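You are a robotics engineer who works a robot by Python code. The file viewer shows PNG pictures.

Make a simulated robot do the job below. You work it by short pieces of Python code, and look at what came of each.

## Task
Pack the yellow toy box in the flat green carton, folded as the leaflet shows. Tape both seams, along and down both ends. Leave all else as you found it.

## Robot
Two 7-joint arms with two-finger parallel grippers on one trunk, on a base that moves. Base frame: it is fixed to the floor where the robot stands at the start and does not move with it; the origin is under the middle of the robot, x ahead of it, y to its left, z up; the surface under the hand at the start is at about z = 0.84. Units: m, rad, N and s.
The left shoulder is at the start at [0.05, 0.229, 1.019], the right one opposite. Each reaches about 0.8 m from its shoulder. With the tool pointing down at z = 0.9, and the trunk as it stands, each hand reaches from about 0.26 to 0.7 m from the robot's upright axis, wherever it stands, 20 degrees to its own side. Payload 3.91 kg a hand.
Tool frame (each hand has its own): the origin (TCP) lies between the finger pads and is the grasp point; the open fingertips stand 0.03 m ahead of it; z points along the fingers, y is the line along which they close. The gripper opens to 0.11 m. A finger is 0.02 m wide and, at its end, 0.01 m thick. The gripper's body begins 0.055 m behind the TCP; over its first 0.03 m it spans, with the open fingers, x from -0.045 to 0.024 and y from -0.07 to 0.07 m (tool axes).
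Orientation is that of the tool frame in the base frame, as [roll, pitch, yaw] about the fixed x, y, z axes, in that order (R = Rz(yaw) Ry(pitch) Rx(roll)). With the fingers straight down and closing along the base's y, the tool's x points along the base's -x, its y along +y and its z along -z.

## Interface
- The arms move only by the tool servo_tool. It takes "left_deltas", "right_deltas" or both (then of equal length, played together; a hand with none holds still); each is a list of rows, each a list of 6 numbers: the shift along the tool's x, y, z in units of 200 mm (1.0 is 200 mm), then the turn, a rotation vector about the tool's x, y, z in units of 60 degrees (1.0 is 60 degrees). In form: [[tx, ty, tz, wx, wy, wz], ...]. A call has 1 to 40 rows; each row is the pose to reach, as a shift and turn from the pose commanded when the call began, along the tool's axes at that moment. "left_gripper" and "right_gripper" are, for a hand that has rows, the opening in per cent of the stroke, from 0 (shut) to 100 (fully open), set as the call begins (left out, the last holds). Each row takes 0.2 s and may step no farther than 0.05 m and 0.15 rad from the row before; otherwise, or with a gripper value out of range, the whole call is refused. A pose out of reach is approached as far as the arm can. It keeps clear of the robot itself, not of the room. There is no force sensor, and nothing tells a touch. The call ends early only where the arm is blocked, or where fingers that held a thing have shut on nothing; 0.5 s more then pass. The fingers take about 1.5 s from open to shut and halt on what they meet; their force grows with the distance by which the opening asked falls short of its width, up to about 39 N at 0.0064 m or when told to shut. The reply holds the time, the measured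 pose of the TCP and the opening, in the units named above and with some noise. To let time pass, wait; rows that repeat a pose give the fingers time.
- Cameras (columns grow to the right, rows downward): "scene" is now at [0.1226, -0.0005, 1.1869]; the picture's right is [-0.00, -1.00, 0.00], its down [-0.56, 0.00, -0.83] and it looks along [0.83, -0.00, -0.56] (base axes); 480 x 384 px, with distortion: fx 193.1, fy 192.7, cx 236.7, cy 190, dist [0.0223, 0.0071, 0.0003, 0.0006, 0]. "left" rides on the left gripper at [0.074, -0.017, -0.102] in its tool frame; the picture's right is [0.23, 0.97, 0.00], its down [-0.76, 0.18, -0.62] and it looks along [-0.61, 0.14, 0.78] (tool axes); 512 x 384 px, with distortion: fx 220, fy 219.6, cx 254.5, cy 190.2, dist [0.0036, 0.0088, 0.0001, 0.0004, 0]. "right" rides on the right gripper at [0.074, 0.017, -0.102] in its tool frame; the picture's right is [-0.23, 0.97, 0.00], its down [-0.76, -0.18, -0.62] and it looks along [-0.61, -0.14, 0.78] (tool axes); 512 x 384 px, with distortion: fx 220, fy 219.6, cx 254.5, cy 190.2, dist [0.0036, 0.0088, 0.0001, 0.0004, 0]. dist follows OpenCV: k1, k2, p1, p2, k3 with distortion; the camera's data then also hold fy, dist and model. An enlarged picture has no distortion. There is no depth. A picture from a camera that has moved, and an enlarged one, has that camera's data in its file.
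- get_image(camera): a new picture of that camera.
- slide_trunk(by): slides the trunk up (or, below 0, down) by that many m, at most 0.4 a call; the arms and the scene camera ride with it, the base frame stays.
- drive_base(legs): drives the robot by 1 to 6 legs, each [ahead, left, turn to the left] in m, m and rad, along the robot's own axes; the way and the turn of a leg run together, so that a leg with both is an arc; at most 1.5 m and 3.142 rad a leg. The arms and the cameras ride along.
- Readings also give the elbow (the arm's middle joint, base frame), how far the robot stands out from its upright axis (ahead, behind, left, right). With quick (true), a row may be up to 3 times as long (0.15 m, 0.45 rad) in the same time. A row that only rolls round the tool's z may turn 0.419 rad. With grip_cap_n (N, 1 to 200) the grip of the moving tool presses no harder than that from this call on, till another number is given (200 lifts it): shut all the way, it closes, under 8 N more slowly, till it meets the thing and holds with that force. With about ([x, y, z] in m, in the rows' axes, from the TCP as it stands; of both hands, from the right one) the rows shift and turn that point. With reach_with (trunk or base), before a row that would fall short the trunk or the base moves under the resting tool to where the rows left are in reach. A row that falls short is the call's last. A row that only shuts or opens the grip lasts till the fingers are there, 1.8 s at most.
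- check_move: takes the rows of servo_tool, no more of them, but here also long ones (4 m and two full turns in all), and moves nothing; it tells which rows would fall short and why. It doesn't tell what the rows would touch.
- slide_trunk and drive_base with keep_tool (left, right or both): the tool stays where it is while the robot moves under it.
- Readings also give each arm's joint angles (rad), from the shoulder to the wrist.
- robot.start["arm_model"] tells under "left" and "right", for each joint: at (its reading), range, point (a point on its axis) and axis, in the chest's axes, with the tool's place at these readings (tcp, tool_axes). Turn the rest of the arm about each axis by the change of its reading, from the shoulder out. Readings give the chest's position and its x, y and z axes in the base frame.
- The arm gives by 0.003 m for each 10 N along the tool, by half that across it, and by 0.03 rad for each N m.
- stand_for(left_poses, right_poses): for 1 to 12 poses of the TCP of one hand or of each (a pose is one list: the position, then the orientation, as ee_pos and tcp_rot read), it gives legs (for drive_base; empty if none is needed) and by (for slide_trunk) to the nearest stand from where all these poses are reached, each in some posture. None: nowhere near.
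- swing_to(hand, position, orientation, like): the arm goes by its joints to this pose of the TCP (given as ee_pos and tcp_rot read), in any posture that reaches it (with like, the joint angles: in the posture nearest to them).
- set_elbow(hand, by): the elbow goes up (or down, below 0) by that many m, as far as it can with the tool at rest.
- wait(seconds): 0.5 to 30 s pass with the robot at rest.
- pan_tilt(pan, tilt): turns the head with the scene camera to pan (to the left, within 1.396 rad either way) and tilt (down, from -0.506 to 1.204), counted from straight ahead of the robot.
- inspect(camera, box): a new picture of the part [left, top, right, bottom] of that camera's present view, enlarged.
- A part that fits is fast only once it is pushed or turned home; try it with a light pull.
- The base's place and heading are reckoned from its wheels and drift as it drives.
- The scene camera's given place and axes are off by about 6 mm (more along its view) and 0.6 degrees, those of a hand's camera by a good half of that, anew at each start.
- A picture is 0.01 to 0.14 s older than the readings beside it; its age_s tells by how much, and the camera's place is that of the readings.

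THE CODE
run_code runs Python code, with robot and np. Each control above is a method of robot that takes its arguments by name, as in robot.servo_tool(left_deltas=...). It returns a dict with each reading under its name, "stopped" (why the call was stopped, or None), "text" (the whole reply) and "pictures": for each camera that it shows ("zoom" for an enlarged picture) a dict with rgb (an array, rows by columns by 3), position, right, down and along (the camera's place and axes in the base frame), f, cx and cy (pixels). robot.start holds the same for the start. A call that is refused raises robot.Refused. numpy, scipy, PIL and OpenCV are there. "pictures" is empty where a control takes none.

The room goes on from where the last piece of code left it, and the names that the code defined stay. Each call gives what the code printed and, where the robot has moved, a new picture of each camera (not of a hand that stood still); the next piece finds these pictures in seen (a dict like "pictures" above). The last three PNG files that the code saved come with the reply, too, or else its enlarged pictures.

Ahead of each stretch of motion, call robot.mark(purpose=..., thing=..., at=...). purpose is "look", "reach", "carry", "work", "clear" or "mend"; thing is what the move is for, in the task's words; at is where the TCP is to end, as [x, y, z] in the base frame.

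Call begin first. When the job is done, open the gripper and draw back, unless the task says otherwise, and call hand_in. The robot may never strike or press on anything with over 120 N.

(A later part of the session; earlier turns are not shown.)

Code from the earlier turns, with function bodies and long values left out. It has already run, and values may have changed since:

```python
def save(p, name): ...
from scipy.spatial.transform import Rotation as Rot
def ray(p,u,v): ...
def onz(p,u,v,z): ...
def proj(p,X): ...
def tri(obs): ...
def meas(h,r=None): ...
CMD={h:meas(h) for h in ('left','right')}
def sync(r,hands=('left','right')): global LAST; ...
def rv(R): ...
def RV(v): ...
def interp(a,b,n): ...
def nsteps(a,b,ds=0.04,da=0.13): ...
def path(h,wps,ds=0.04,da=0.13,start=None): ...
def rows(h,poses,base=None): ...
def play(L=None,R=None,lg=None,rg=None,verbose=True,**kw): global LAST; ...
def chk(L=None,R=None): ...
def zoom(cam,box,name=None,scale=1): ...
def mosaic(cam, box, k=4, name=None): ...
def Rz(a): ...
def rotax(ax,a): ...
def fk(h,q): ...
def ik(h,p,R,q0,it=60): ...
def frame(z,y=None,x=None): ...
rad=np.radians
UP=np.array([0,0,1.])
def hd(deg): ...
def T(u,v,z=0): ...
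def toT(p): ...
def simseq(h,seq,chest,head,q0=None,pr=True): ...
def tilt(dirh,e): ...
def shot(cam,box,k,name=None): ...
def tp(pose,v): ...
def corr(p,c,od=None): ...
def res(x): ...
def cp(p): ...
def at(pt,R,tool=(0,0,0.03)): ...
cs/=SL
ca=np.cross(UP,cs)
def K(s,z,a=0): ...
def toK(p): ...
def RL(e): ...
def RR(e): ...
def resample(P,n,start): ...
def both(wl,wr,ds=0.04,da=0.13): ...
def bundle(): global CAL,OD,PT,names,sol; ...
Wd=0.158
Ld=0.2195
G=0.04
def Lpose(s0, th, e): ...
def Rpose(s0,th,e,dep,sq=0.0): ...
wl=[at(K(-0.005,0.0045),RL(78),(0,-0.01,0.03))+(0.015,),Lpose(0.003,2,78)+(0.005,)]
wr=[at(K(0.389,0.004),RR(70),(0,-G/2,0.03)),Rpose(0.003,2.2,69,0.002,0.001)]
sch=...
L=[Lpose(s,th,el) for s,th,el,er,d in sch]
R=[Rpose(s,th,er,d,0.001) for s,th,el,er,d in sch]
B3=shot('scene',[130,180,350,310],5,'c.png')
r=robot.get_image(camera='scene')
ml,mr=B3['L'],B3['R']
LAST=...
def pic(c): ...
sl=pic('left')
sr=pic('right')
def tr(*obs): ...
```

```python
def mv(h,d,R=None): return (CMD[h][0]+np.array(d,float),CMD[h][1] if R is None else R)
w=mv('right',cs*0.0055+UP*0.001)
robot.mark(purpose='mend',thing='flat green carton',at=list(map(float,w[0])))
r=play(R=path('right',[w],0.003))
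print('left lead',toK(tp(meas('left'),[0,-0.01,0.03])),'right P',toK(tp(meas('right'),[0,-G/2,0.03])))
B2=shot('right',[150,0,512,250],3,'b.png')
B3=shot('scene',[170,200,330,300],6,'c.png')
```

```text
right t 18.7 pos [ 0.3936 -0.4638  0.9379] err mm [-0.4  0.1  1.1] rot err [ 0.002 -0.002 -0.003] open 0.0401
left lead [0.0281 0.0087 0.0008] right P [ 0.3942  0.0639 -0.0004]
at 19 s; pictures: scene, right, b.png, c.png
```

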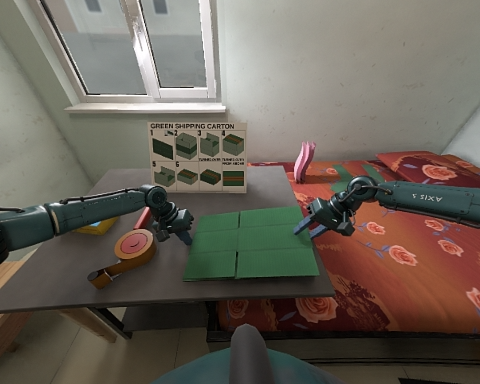

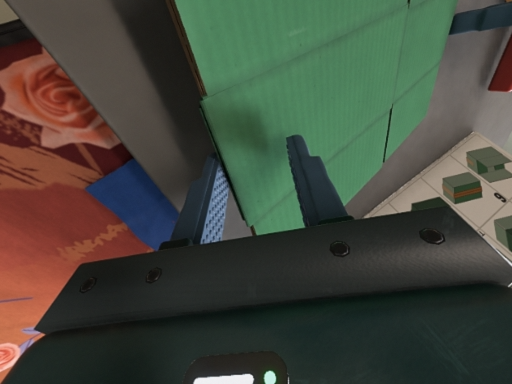

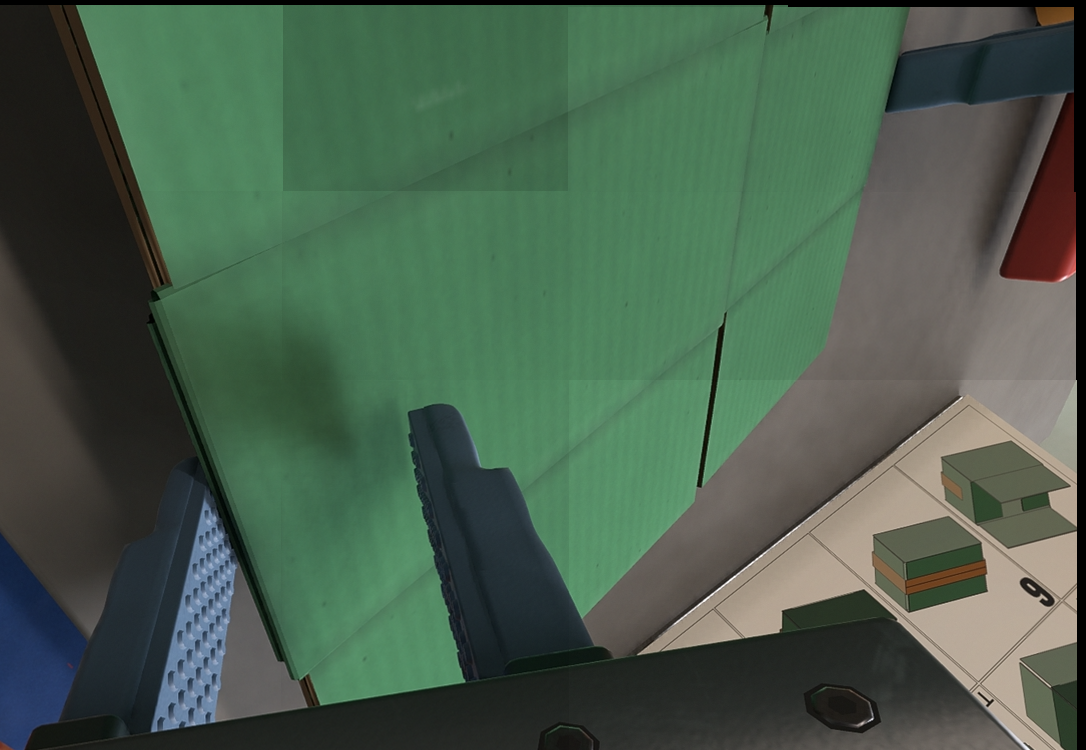

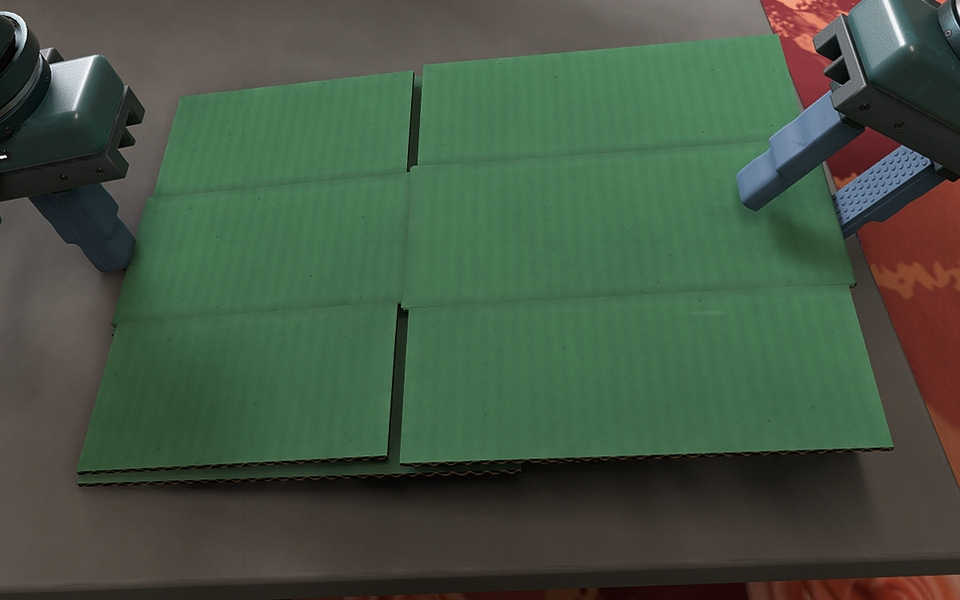

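```python
w=mv('right',cs*0.0035)
r=play(R=path('right',[w],0.002))
print('left lead',toK(tp(meas('left'),[0,-0.01,0.03])),'right P',toK(tp(meas('right'),[0,-G/2,0.03])))
B1=shot('left',[130,40,330,200],4,'a.png')
B2=shot('right',[150,0,512,250],3,'b.png')
B3=shot('scene',[170,200,330,300],6,'c.png')
```

```text
right t 19.7 pos [ 0.3922 -0.466   0.9374] err mm [-0.2  1.   0.6] rot err [ 0.002 -0.002 -0.003] open 0.0401
left lead [0.0277 0.0085 0.0009] right P [ 0.3968  0.0634 -0.0007]
at 20 s; pictures: scene, a.png, b.png, c.png
```

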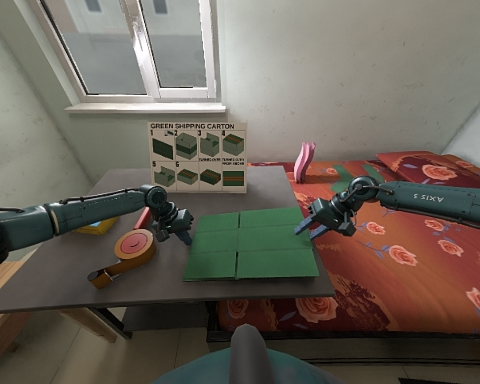

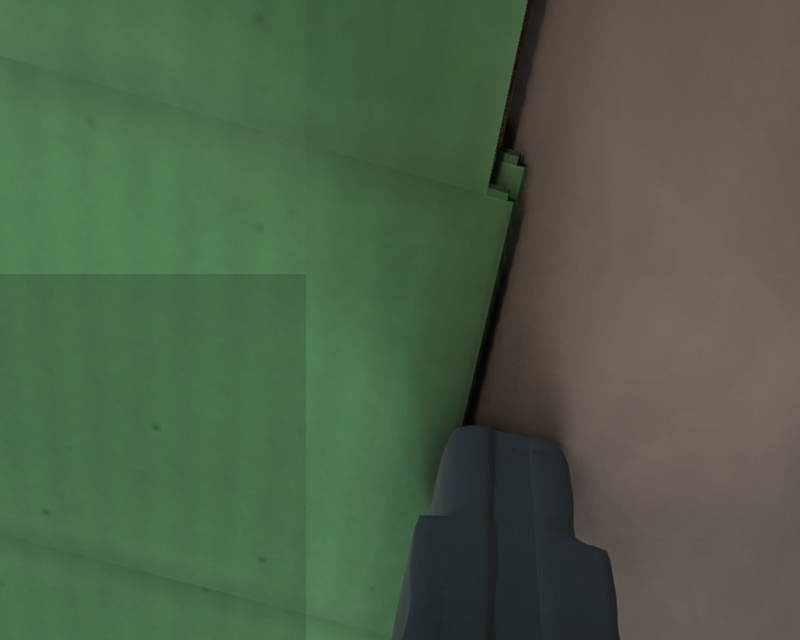

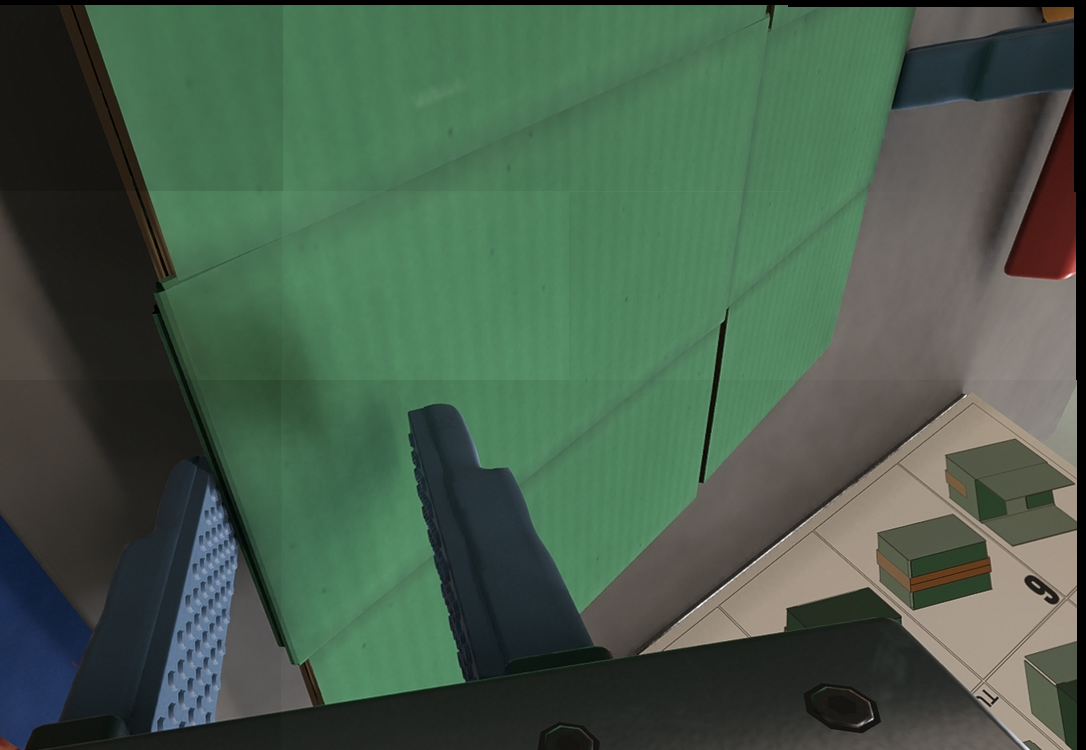

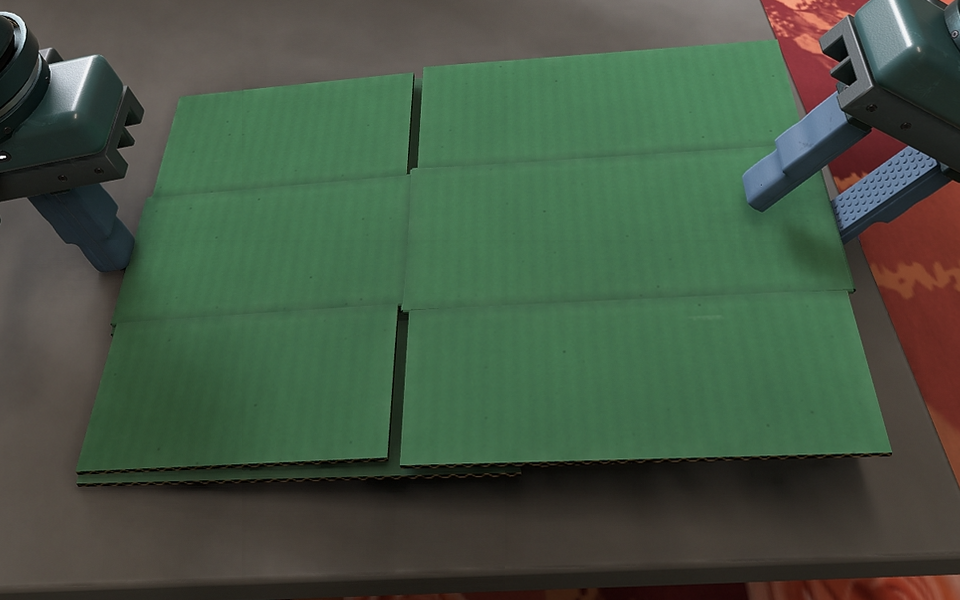

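```python
LT=(0,-0.0078,0.027)
wl=[at(K(0.0225,0.005),RL(84),LT)+(0.02,)]
wr=[at(K(0.4035,0.008),RR(56),(0,-G/2,0.03))]
L,R=both(wl,wr)
wl2=[at(K(0.0215,0.004),RL(88),LT),at(K(0.021,0.002),RL(100),LT)]
wr2=[at(K(0.424,0.009),RR(45),(0,-G/2,0.03)),at(K(0.413,0.0125),RR(15))]
print(chk(L+wl2,R+wr2))
robot.mark(purpose='mend',thing='flat green carton',at=list(map(float,wr2[-1][0])))
L,R=both(wl+wl2[:1],wr+wr2[:1]); r=play(L,R)
L,R=both(wl2[1:],wr2[1:]); r=play(L,R,rg=0)
print(LAST['right_joint angles'],LAST['left_joint angles'])
B1=shot('left',[130,40,330,200],4,'a.png')
B2=shot('right',[150,0,512,250],3,'b.png')
B3=shot('scene',[170,200,350,300],6,'c.png')
```

```text
right hand would fall short: row 5 (row 5: joint 7 at its end (1 is at the shoulder); short by 0.025 m and 0.489 rad; another posture of the arm reaches the last pose; with reach_with the robot looks for a place from which the rows are in reach)
left t 21.6 pos [ 0.5696 -0.1275  0.8711] err mm [ 1.  -0.8  2.4] rot err [-0.002 -0.005  0.002] open 0.0002
right t 21.6 pos [ 0.3771 -0.4977  0.8834] err mm [0.8 0.5 1. ] rot err [-0.003 -0.002  0.001] open 0.0401
left t 22.4 pos [ 0.5687 -0.1278  0.8706] err mm [2.5 3.6 2.7] rot err [-0.148  0.071  0.001] open 0.0002
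right t 22.4 pos [ 0.3767 -0.4959  0.8823] err mm [ 5.4 12.  24. ] rot err [-0.447  0.228  0.003] open 0.0
[0.585, 0.768, -0.667, 1.279, -1.41, 1.292, -3.014] [1.353, 0.513, -1.813, 1.33, 1.449, -1.192, 0.806]
at 22 s; pictures: scene, right, left, a.png, b.png, c.png
```

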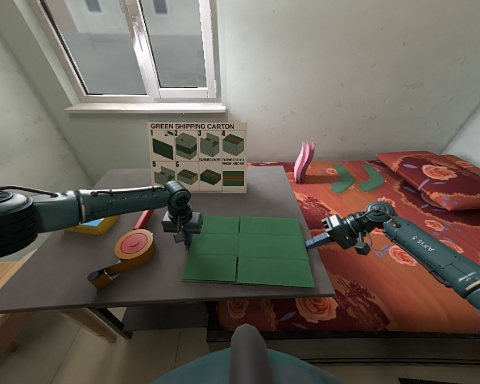

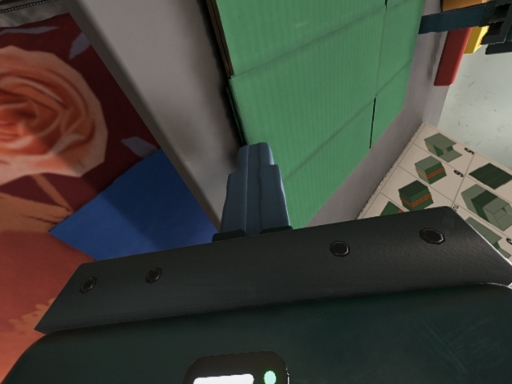

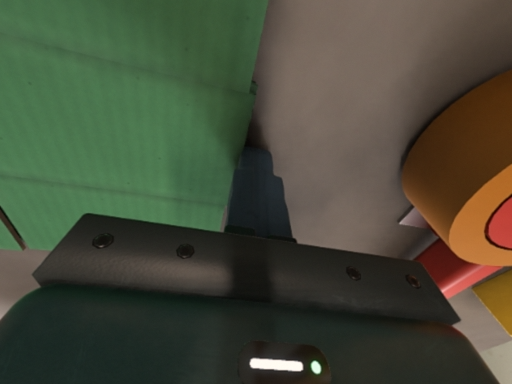

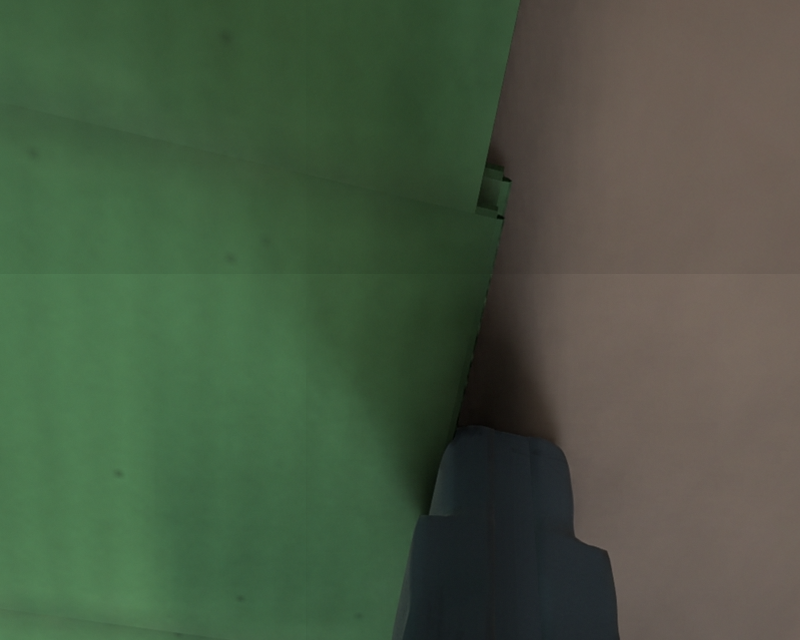

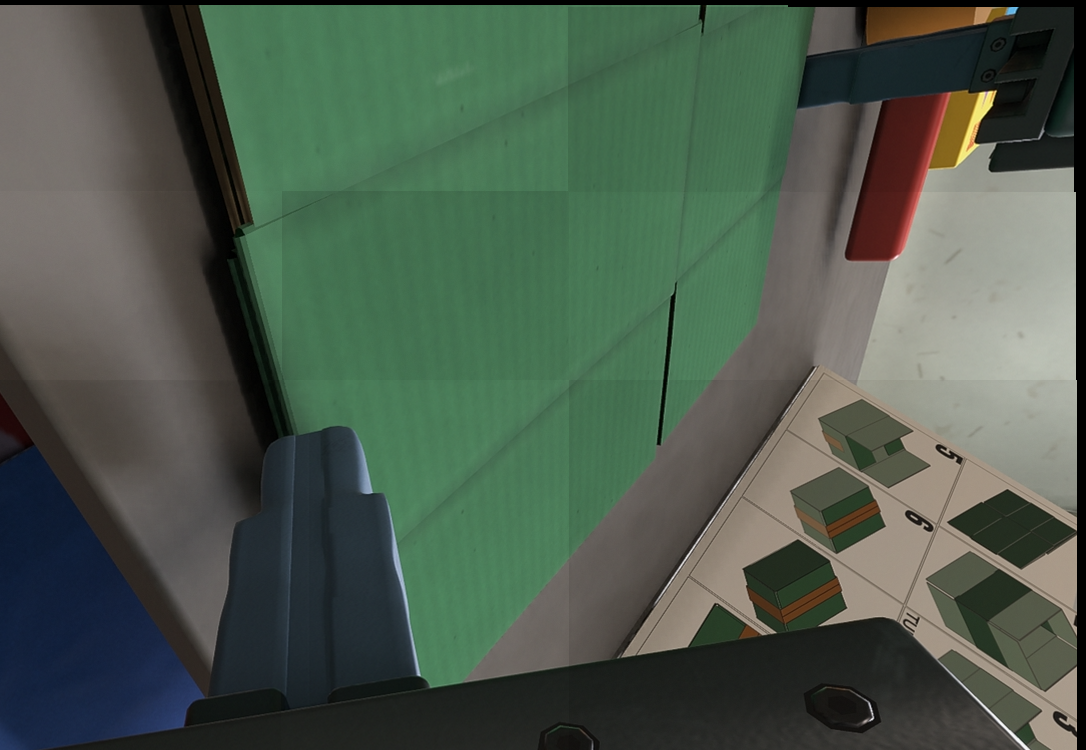

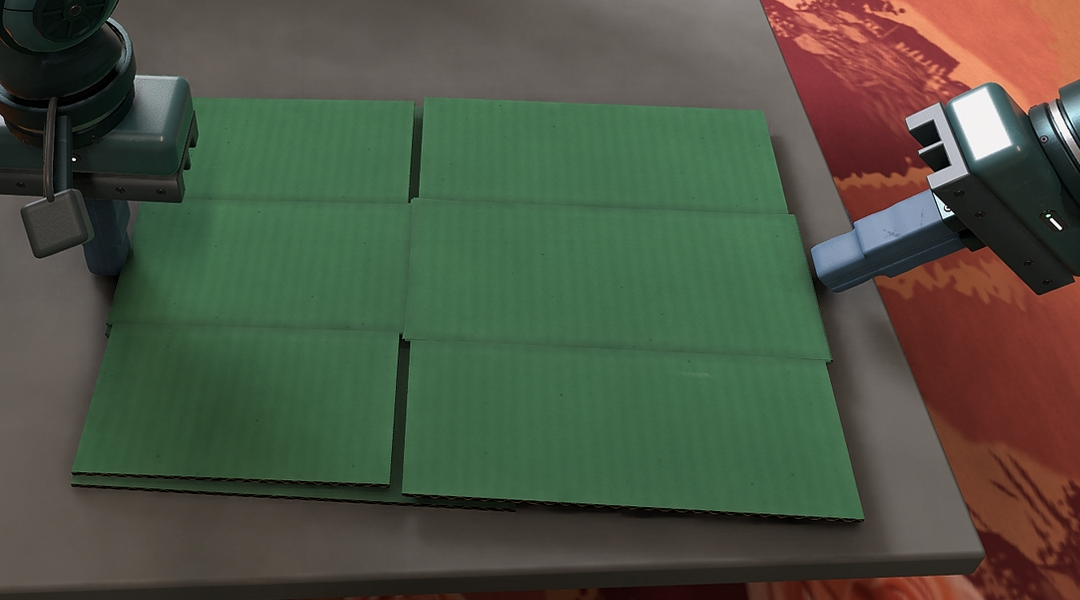

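```python
print(r['text'][:700]); print([k for k in r.keys()])
sync(r); ZT=0.840
_play=play
def play(L=None,R=None,force=False,**kw):
    n=max(len(L or []),len(R or []))
    pad=lambda P: (list(P)+[P[-1]]*(n-len(P))) if P else None
    L,R=pad(L),pad(R)
    idx=list(range(n)) if n<=40 else [int(i) for i in np.linspace(0,n-1,40)]
    t=chk([L[i] for i in idx] if L else None,[R[i] for i in idx] if R else None)
    if 'every row is in reach' not in t or 'short' in t:
        print('CHECK:',t)
        if not force: raise RuntimeError('not in reach; nothing moved')
    r=_play(L,R,**kw)
    if 'short' in r['text']:
        print(r['text'][:400]); sync(r,[h for h,P in (('left',L),('right',R)) if P]); raise RuntimeError('fell short')
    if r['stopped']: raise RuntimeError('stopped')
    return r
def RR2(e): return frame(tilt(-cs,e),y=ca)
print(RR2(15))
L,R=both([at(K(0.021,0.003),RL(96),LT),at(K(0.021,0.0022),RL(100),LT)],[at(K(0.42,0.019),RR2(22)),at(K(0.411,0.011),RR2(14))],da=0.148)
r=play(L,R,rg=45)
print(LAST['right_joint angles'],LAST['left_joint angles'])
B1=shot('left',[130,40,330,200],4,'a.png')
B2=shot('right',[60,0,460,250],3,'b.png')
B3=shot('scene',[170,200,350,300],6,'c.png')
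```

```text
time: 22.4
left_ee_pos: [0.5687, -0.1278, 0.8706]
left_tcp_rot: [3.131, 0.005, 2.665]
left_opening: 0.0002
left_joint angles: [1.353, 0.513, -1.813, 1.33, 1.449, -1.192, 0.806]
left_elbow: [0.4674, 0.1311, 1.1759]
right_ee_pos: [0.3767, -0.4959, 0.8823]
right_tcp_rot: [2.334, 0.002, 2.668]
right_opening: 0.0
right_joint angles: [0.585, 0.768, -0.667, 1.279, -1.41, 1.292, -3.014]
right_elbow: [0.0234, -0.547, 1.0549]
right hand out of reach, approached as far as the arm can: row 1 (row 1: joint 7 at its end (1 is at the shoulder); short by 0.004 m and 0.087 rad)
left joints allow a turn about the tool's z of: [3.665, -2.269]
right joints allow a turn about the tool's z of: [6.109, 0.0]
trunk 
['stopped', 'text', 'time', 'left_ee_pos', 'left_tcp_rot', 'left_opening', 'left_joint angles', 'left_elbow', 'right_ee_pos', 'right_tcp_rot', 'right_opening', 'right_joint angles', 'right_elbow', 'right hand out of reach, approached as far as the arm can', "left joints allow a turn about the tool's z of", "right joints allow a turn about the tool's z of", 'trunk travel left (down, up)', 'robot x, y, heading', 'stands out', 'chest position', 'chest axes', 'head pan, tilt', 'pictures']
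[[ 0.119   0.8881  0.444 ]
 [ 0.2299 -0.4597  0.8578]
 [ 0.9659  0.     -0.2588]]
left t 25.3 pos [ 0.5675 -0.1324  0.8715] err mm [ 1.3 -1.   1.4] rot err [ 0.001  0.003 -0.002] open 0.0002
right t 25.3 pos [ 0.3733 -0.5075  0.8577] err mm [ 1.1 -1.3 -0.6] rot err [ 0.001  0.003 -0.001] open 0.0496
[0.609, 0.593, -0.616, 0.705, -0.949, 1.534, -1.969] [1.377, 0.419, -1.866, 1.292, 1.379, -1.299, 0.89]
at 25 s; pictures: scene, right, left, a.png, b.png, c.png
```

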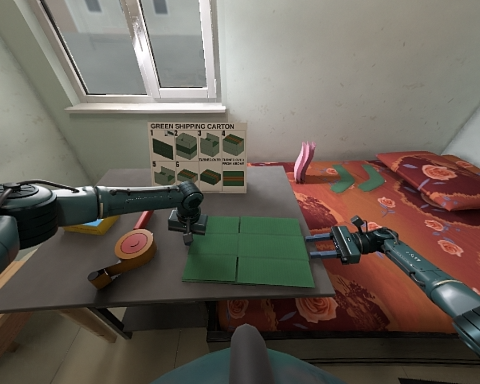

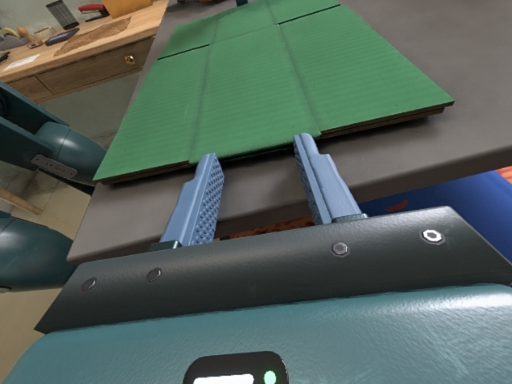

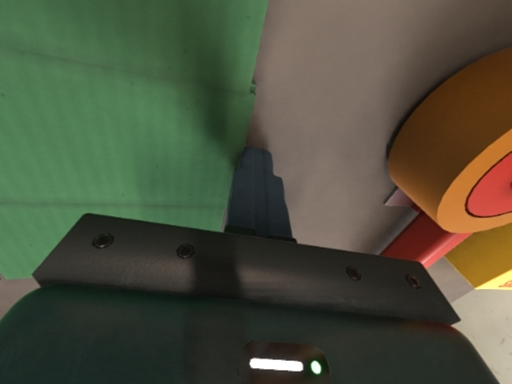

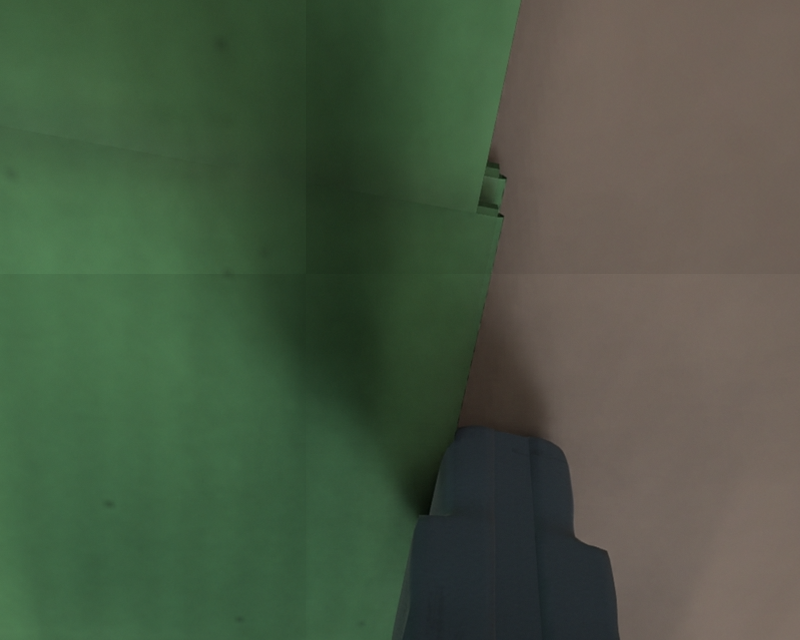

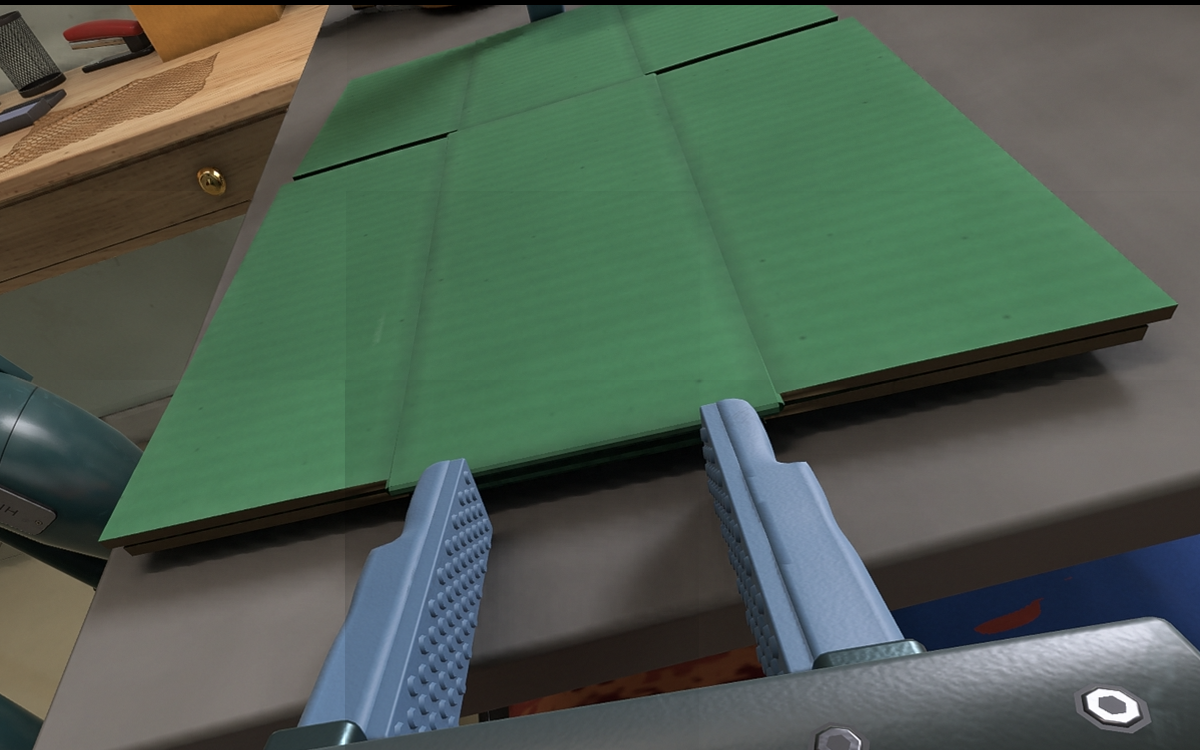

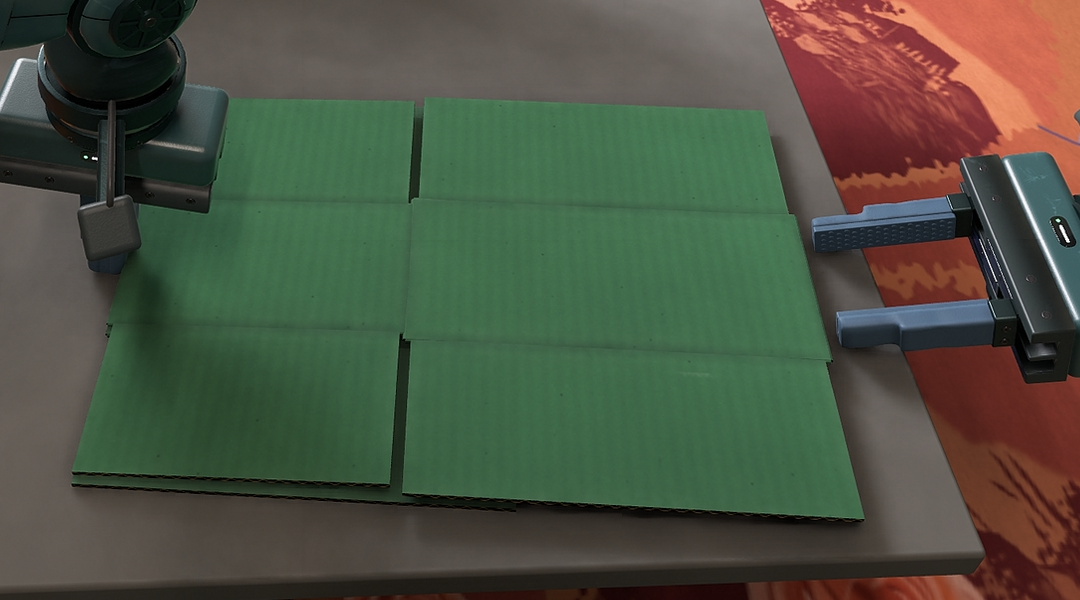

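```python
X,e=tr((B2,386,490),(B3,832,361)); print(toK(X),e); X,e=tr((B2,783,404),(B3,794,214)); print(toK(X),e)
R=[at(K(s,z),RR2(e)) for s,z,e in [(0.406,0.0113,14),(0.402,0.0115,14),(0.399,0.012,14),(0.397,0.016,14.5),(0.395,0.022,15.5),(0.393,0.03,17),(0.3915,0.038,18)]]
robot.mark(purpose='work',thing='flat green carton',at=list(map(float,R[-1][0])))
r=play(R=R)
print('left',toK(tp(meas('left'),LT)),'right',toK(tp(meas('right'),[0,0,0.03])))
B2=shot('right',[60,0,460,250],3,'b.png')
B3=shot('scene',[170,200,350,300],6,'c.png')
```

```text
[ 0.4044  0.0129 -0.0475] 0.2
[0.4042 0.0129 0.0456] 0.0
right t 26.9 pos [ 0.3777 -0.4942  0.8871] err mm [-3.7 -5.8 -0.2] rot err [-0.005  0.007 -0.007] open 0.0496
left [0.0179 0.0029 0.0017] right [ 0.3984  0.0376 -0.0004]
at 27 s; pictures: scene, right, b.png, c.png
```

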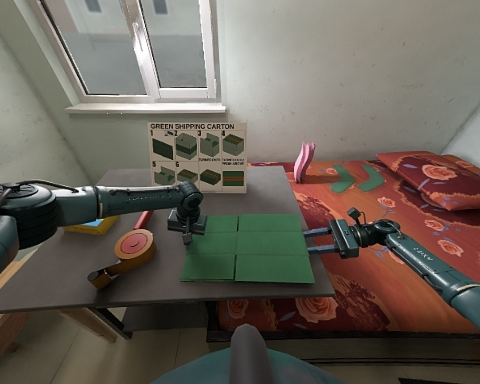

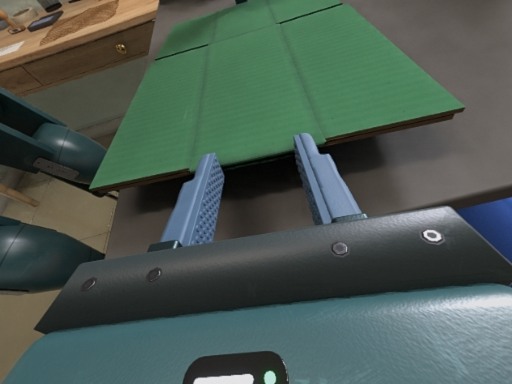

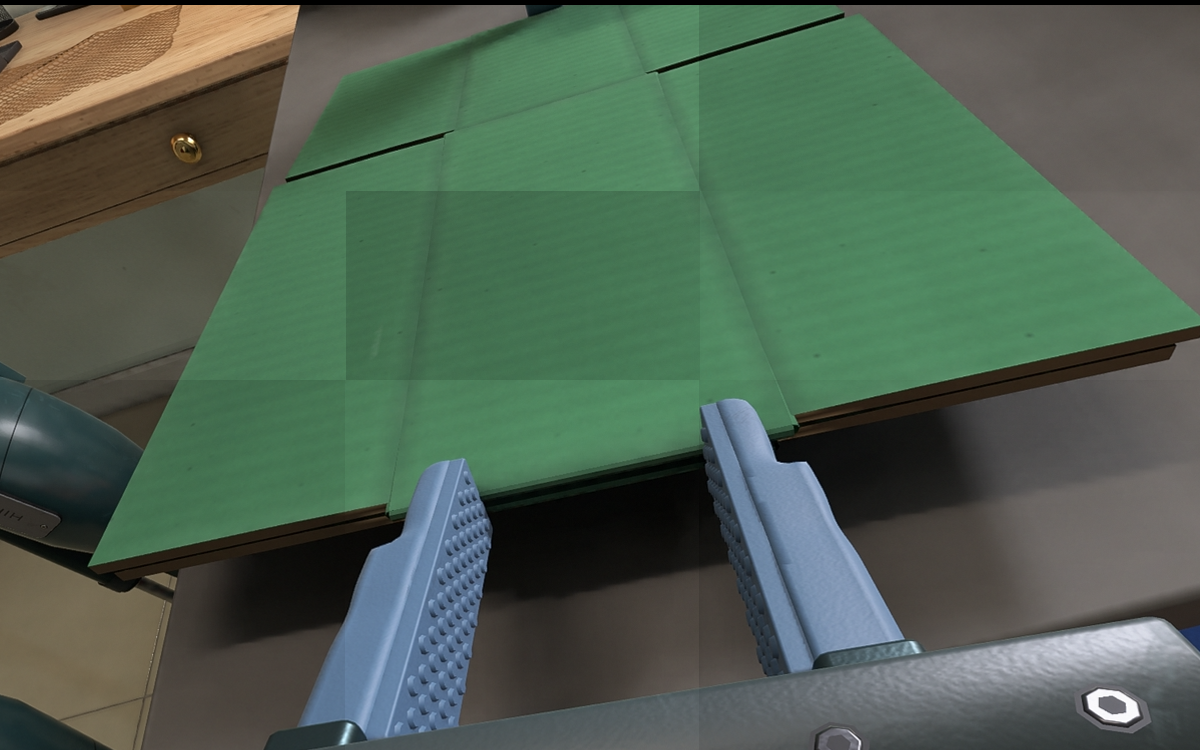

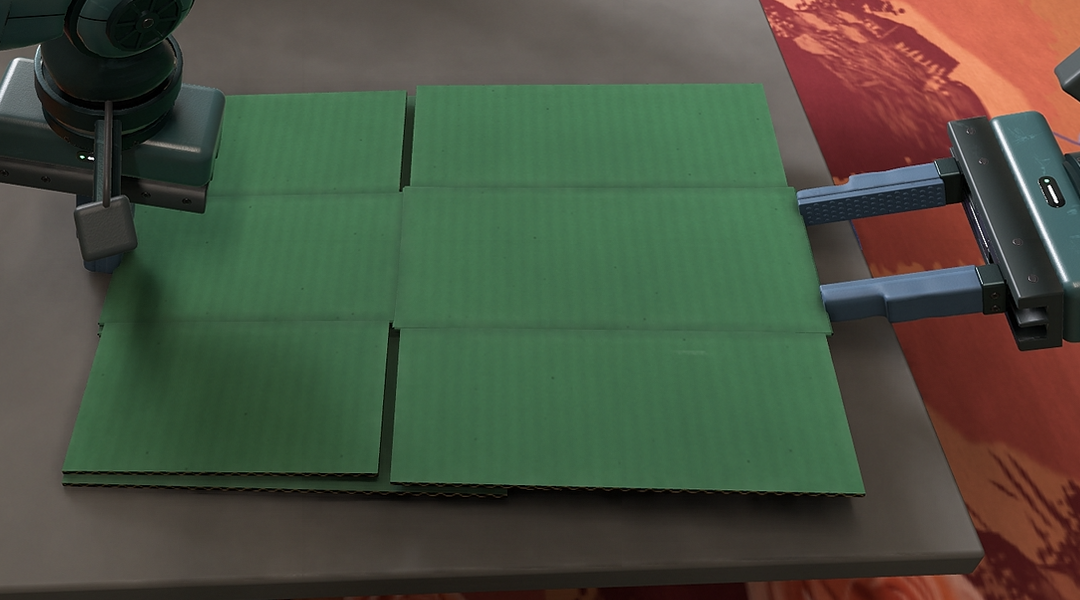

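```python
for n,o in [('Rcn',[(B2,387,517),(B3,832,334)]),('Rcf',[(B2,797,425),(B3,795,187)]),('H1f',[(B2,657,72),(B3,410,186)]),('H1n',[(B2,444,137),(B3,399,328)])]:
    X,e=tr(*o); print(n,toK(X),e)
def span():
    a=toK(tp(meas('left'),LT)); b=toK(tp(meas('right'),[0,0,0.03])); return a,b,np.linalg.norm(b-a)
d0=span()[2]; print(span())
for s,z,e in [(0.387,0.044,19),(0.3825,0.05,20)]:
    r=play(R=[at(K(s,z),RR2(e))]); print(span())
    if span()[2]<d0-0.002: break
B1=shot('left',[130,40,330,200],4,'a.png')
B2=shot('right',[60,0,460,250],3,'b.png')
B3=shot('scene',[170,200,350,300],6,'c.png')
```

```text
Rcn [ 0.3991  0.0381 -0.0483] 0.1
Rcf [0.3993 0.0391 0.0443] 0.4
H1f [0.1824 0.0242 0.045 ] 0.1
H1n [ 0.1813  0.0233 -0.0474] 0.2
(array([0.0179, 0.0029, 0.0017]), array([ 0.3984,  0.0376, -0.0004]), np.float64(0.3820819406668615))
right t 27.5 pos [ 0.3791 -0.4913  0.8932] err mm [-4.4 -7.1 -0.6] rot err [-0.005  0.008 -0.01 ] open 0.0496
(array([0.0175, 0.0023, 0.0013]), array([ 0.3954,  0.0432, -0.0004]), np.float64(0.3800959384220733))
right t 28.0 pos [ 0.3798 -0.4891  0.9001] err mm [-5.9 -9.  -0.2] rot err [-0.01   0.009 -0.006] open 0.0496
(array([0.0145, 0.0033, 0.0015]), array([ 0.3933,  0.0495, -0.0009]), np.float64(0.38169822386927704))
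at 28 s; pictures: scene, right, a.png, b.png, c.png
```

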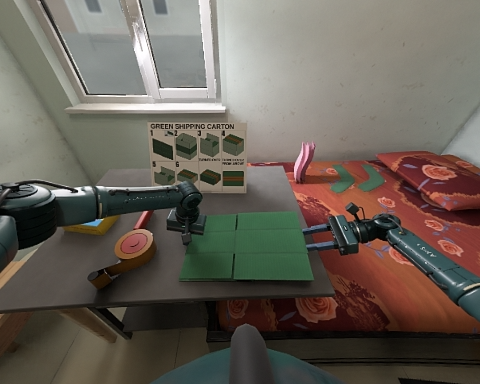

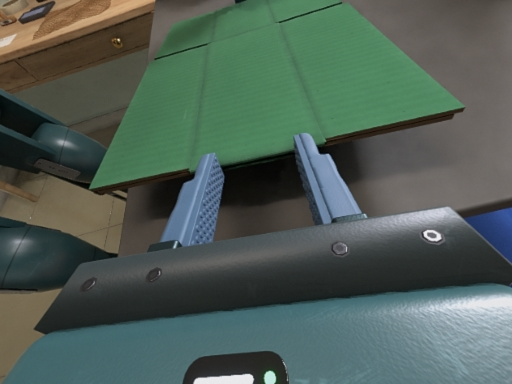

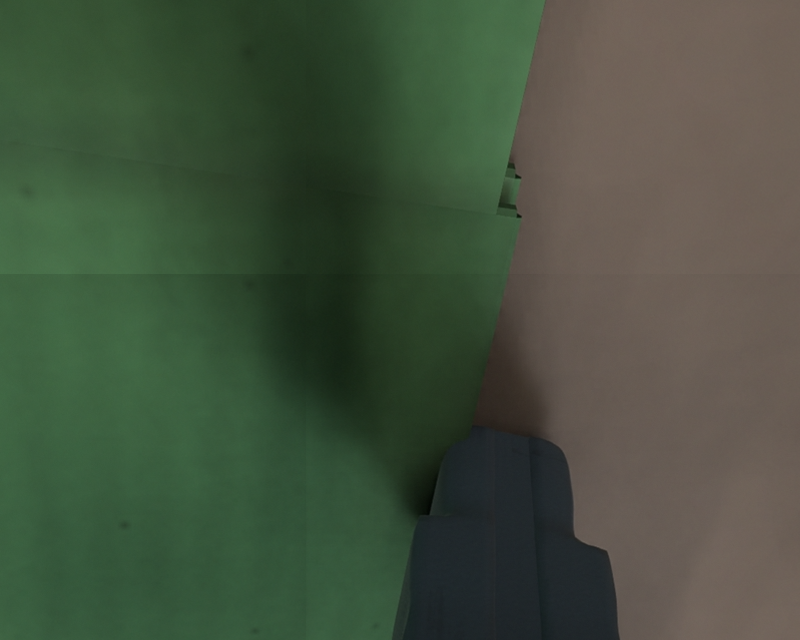

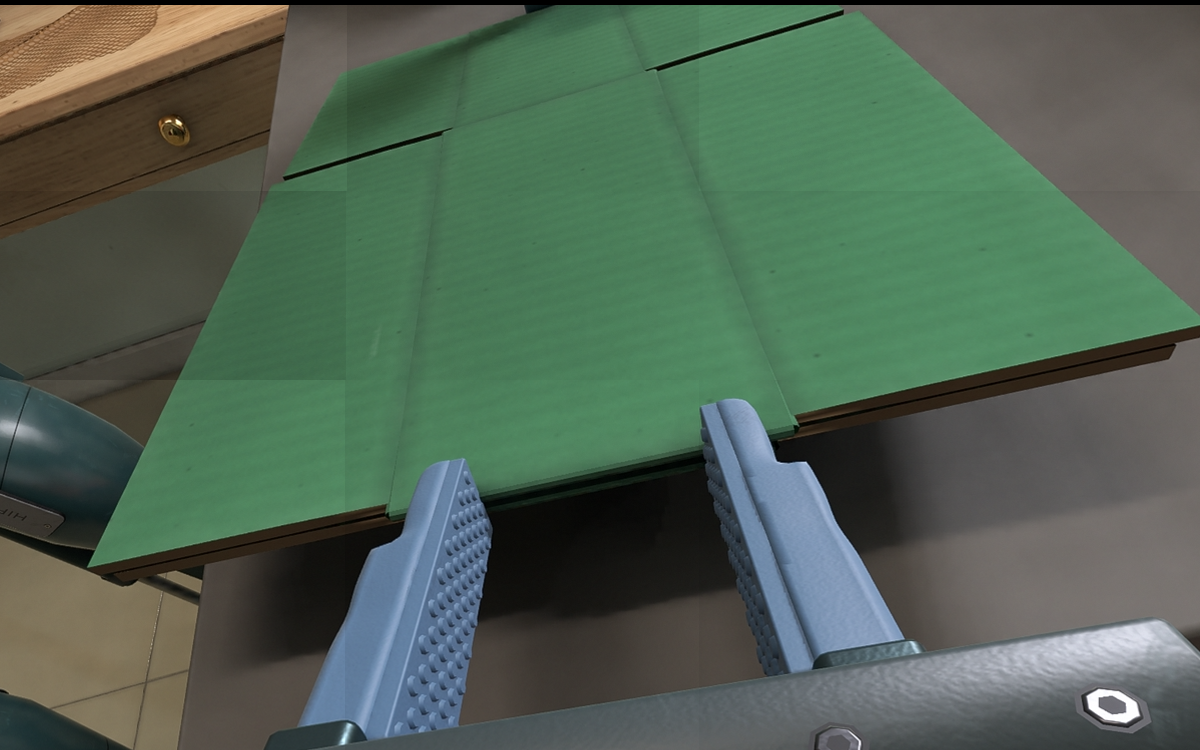

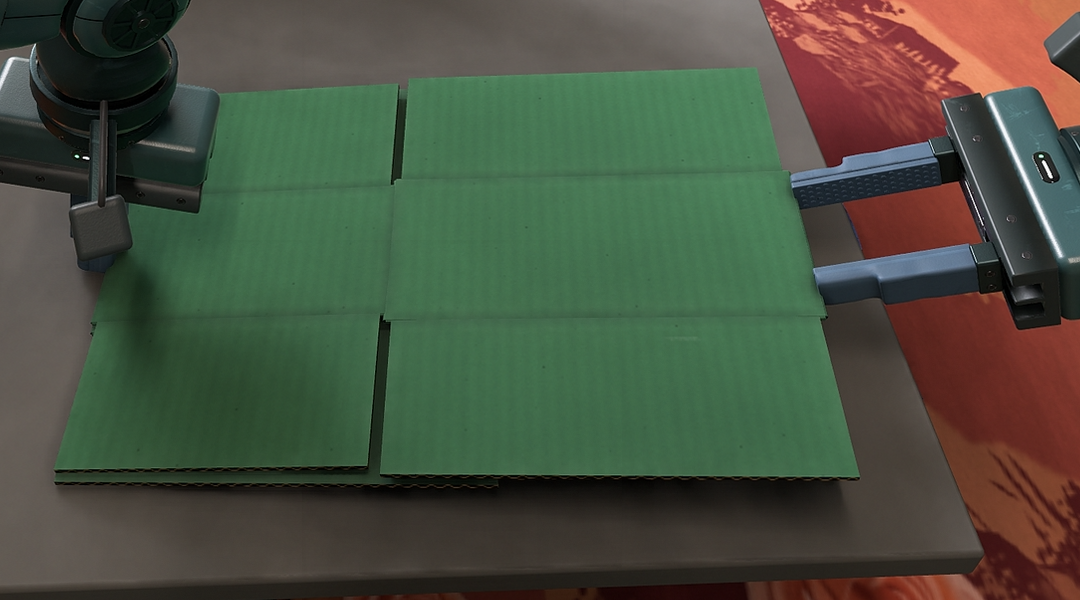

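```python
wl=[at(K(0.019,0.0028),RL(99),LT)+(0.006,),at(K(0.038,0.003,-0.03),RL(96),LT)+(0.015,)]
wr=[at(K(0.3935,0.048),RR2(20)),at(K(0.4155,0.013,-0.03),RR2(17))]
L,R=both(wl,wr)
robot.mark(purpose='carry',thing='flat green carton',at=list(map(float,R[-1][0])))
r=play(L,R)
def RH(e): return frame(tilt(ca,e),x=-cs)
G=0.04; PH=(0,G/2*np.sign(-RH(55)[2,1]),0.03); print(PH)
wl=[at(K(0.033,0.005,-0.03),RL(94),LT),at(K(0.032,0.02,-0.04),RL(90)),at(K(0.062,0.016,-0.06),RL(90))]
wr=[at(K(0.428,0.016,-0.03),RR2(19)),at(K(0.42,0.05,-0.08),frame(tilt(-cs*0.9+ca*0.3,40),x=-cs+UP)),at(K(0.279,0.02,-0.172),RH(55),PH)]
L,R=both(wl,wr,da=0.148)
robot.mark(purpose='reach',thing='long flap of the green carton',at=list(map(float,R[-1][0])))
r=play(L[:1],R[:1]); r=play(L[1:],R[1:],rg=G/0.11*100)
print(LAST['right_joint angles'])
B2=shot('right',[60,0,460,250],3,'b.png')
B3=shot('scene',[170,210,350,330],6,'c.png')
```

```text
left t 29.7 pos [ 0.5354 -0.1301  0.8704] err mm [ 2.8  0.8 -0.3] rot err [-0.001  0.001  0.005] open 0.0002
right t 29.7 pos [ 0.3427 -0.4965  0.8633] err mm [-0.9 -0.5  1.5] rot err [ 0.001  0.003 -0.004] open 0.0494
(0, np.float64(-0.02), 0.03)
left t 30.3 pos [ 0.535  -0.1265  0.8725] err mm [-0.4 -0.9  0. ] rot err [-0.002  0.     0.001] open 0.0002
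right t 30.3 pos [ 0.3381 -0.5079  0.866 ] err mm [ 0.1 -1.   0.2] rot err [ 0.002  0.002 -0.002] open 0.0497
left t 33.5 pos [ 0.4944 -0.1424  0.8855] err mm [ 1.7  0.4 -0.5] rot err [-0.006  0.005  0.003] open 0.0002
right t 33.5 pos [ 0.2928 -0.2843  0.8963] err mm [ 0.1 -0.6  0.3] rot err [-0.005 -0.001 -0.001] open 0.0403
[1.038, 0.527, -1.862, 2.267, -2.864, 1.688, 0.332]
at 34 s; pictures: scene, right, left, b.png, c.png
```

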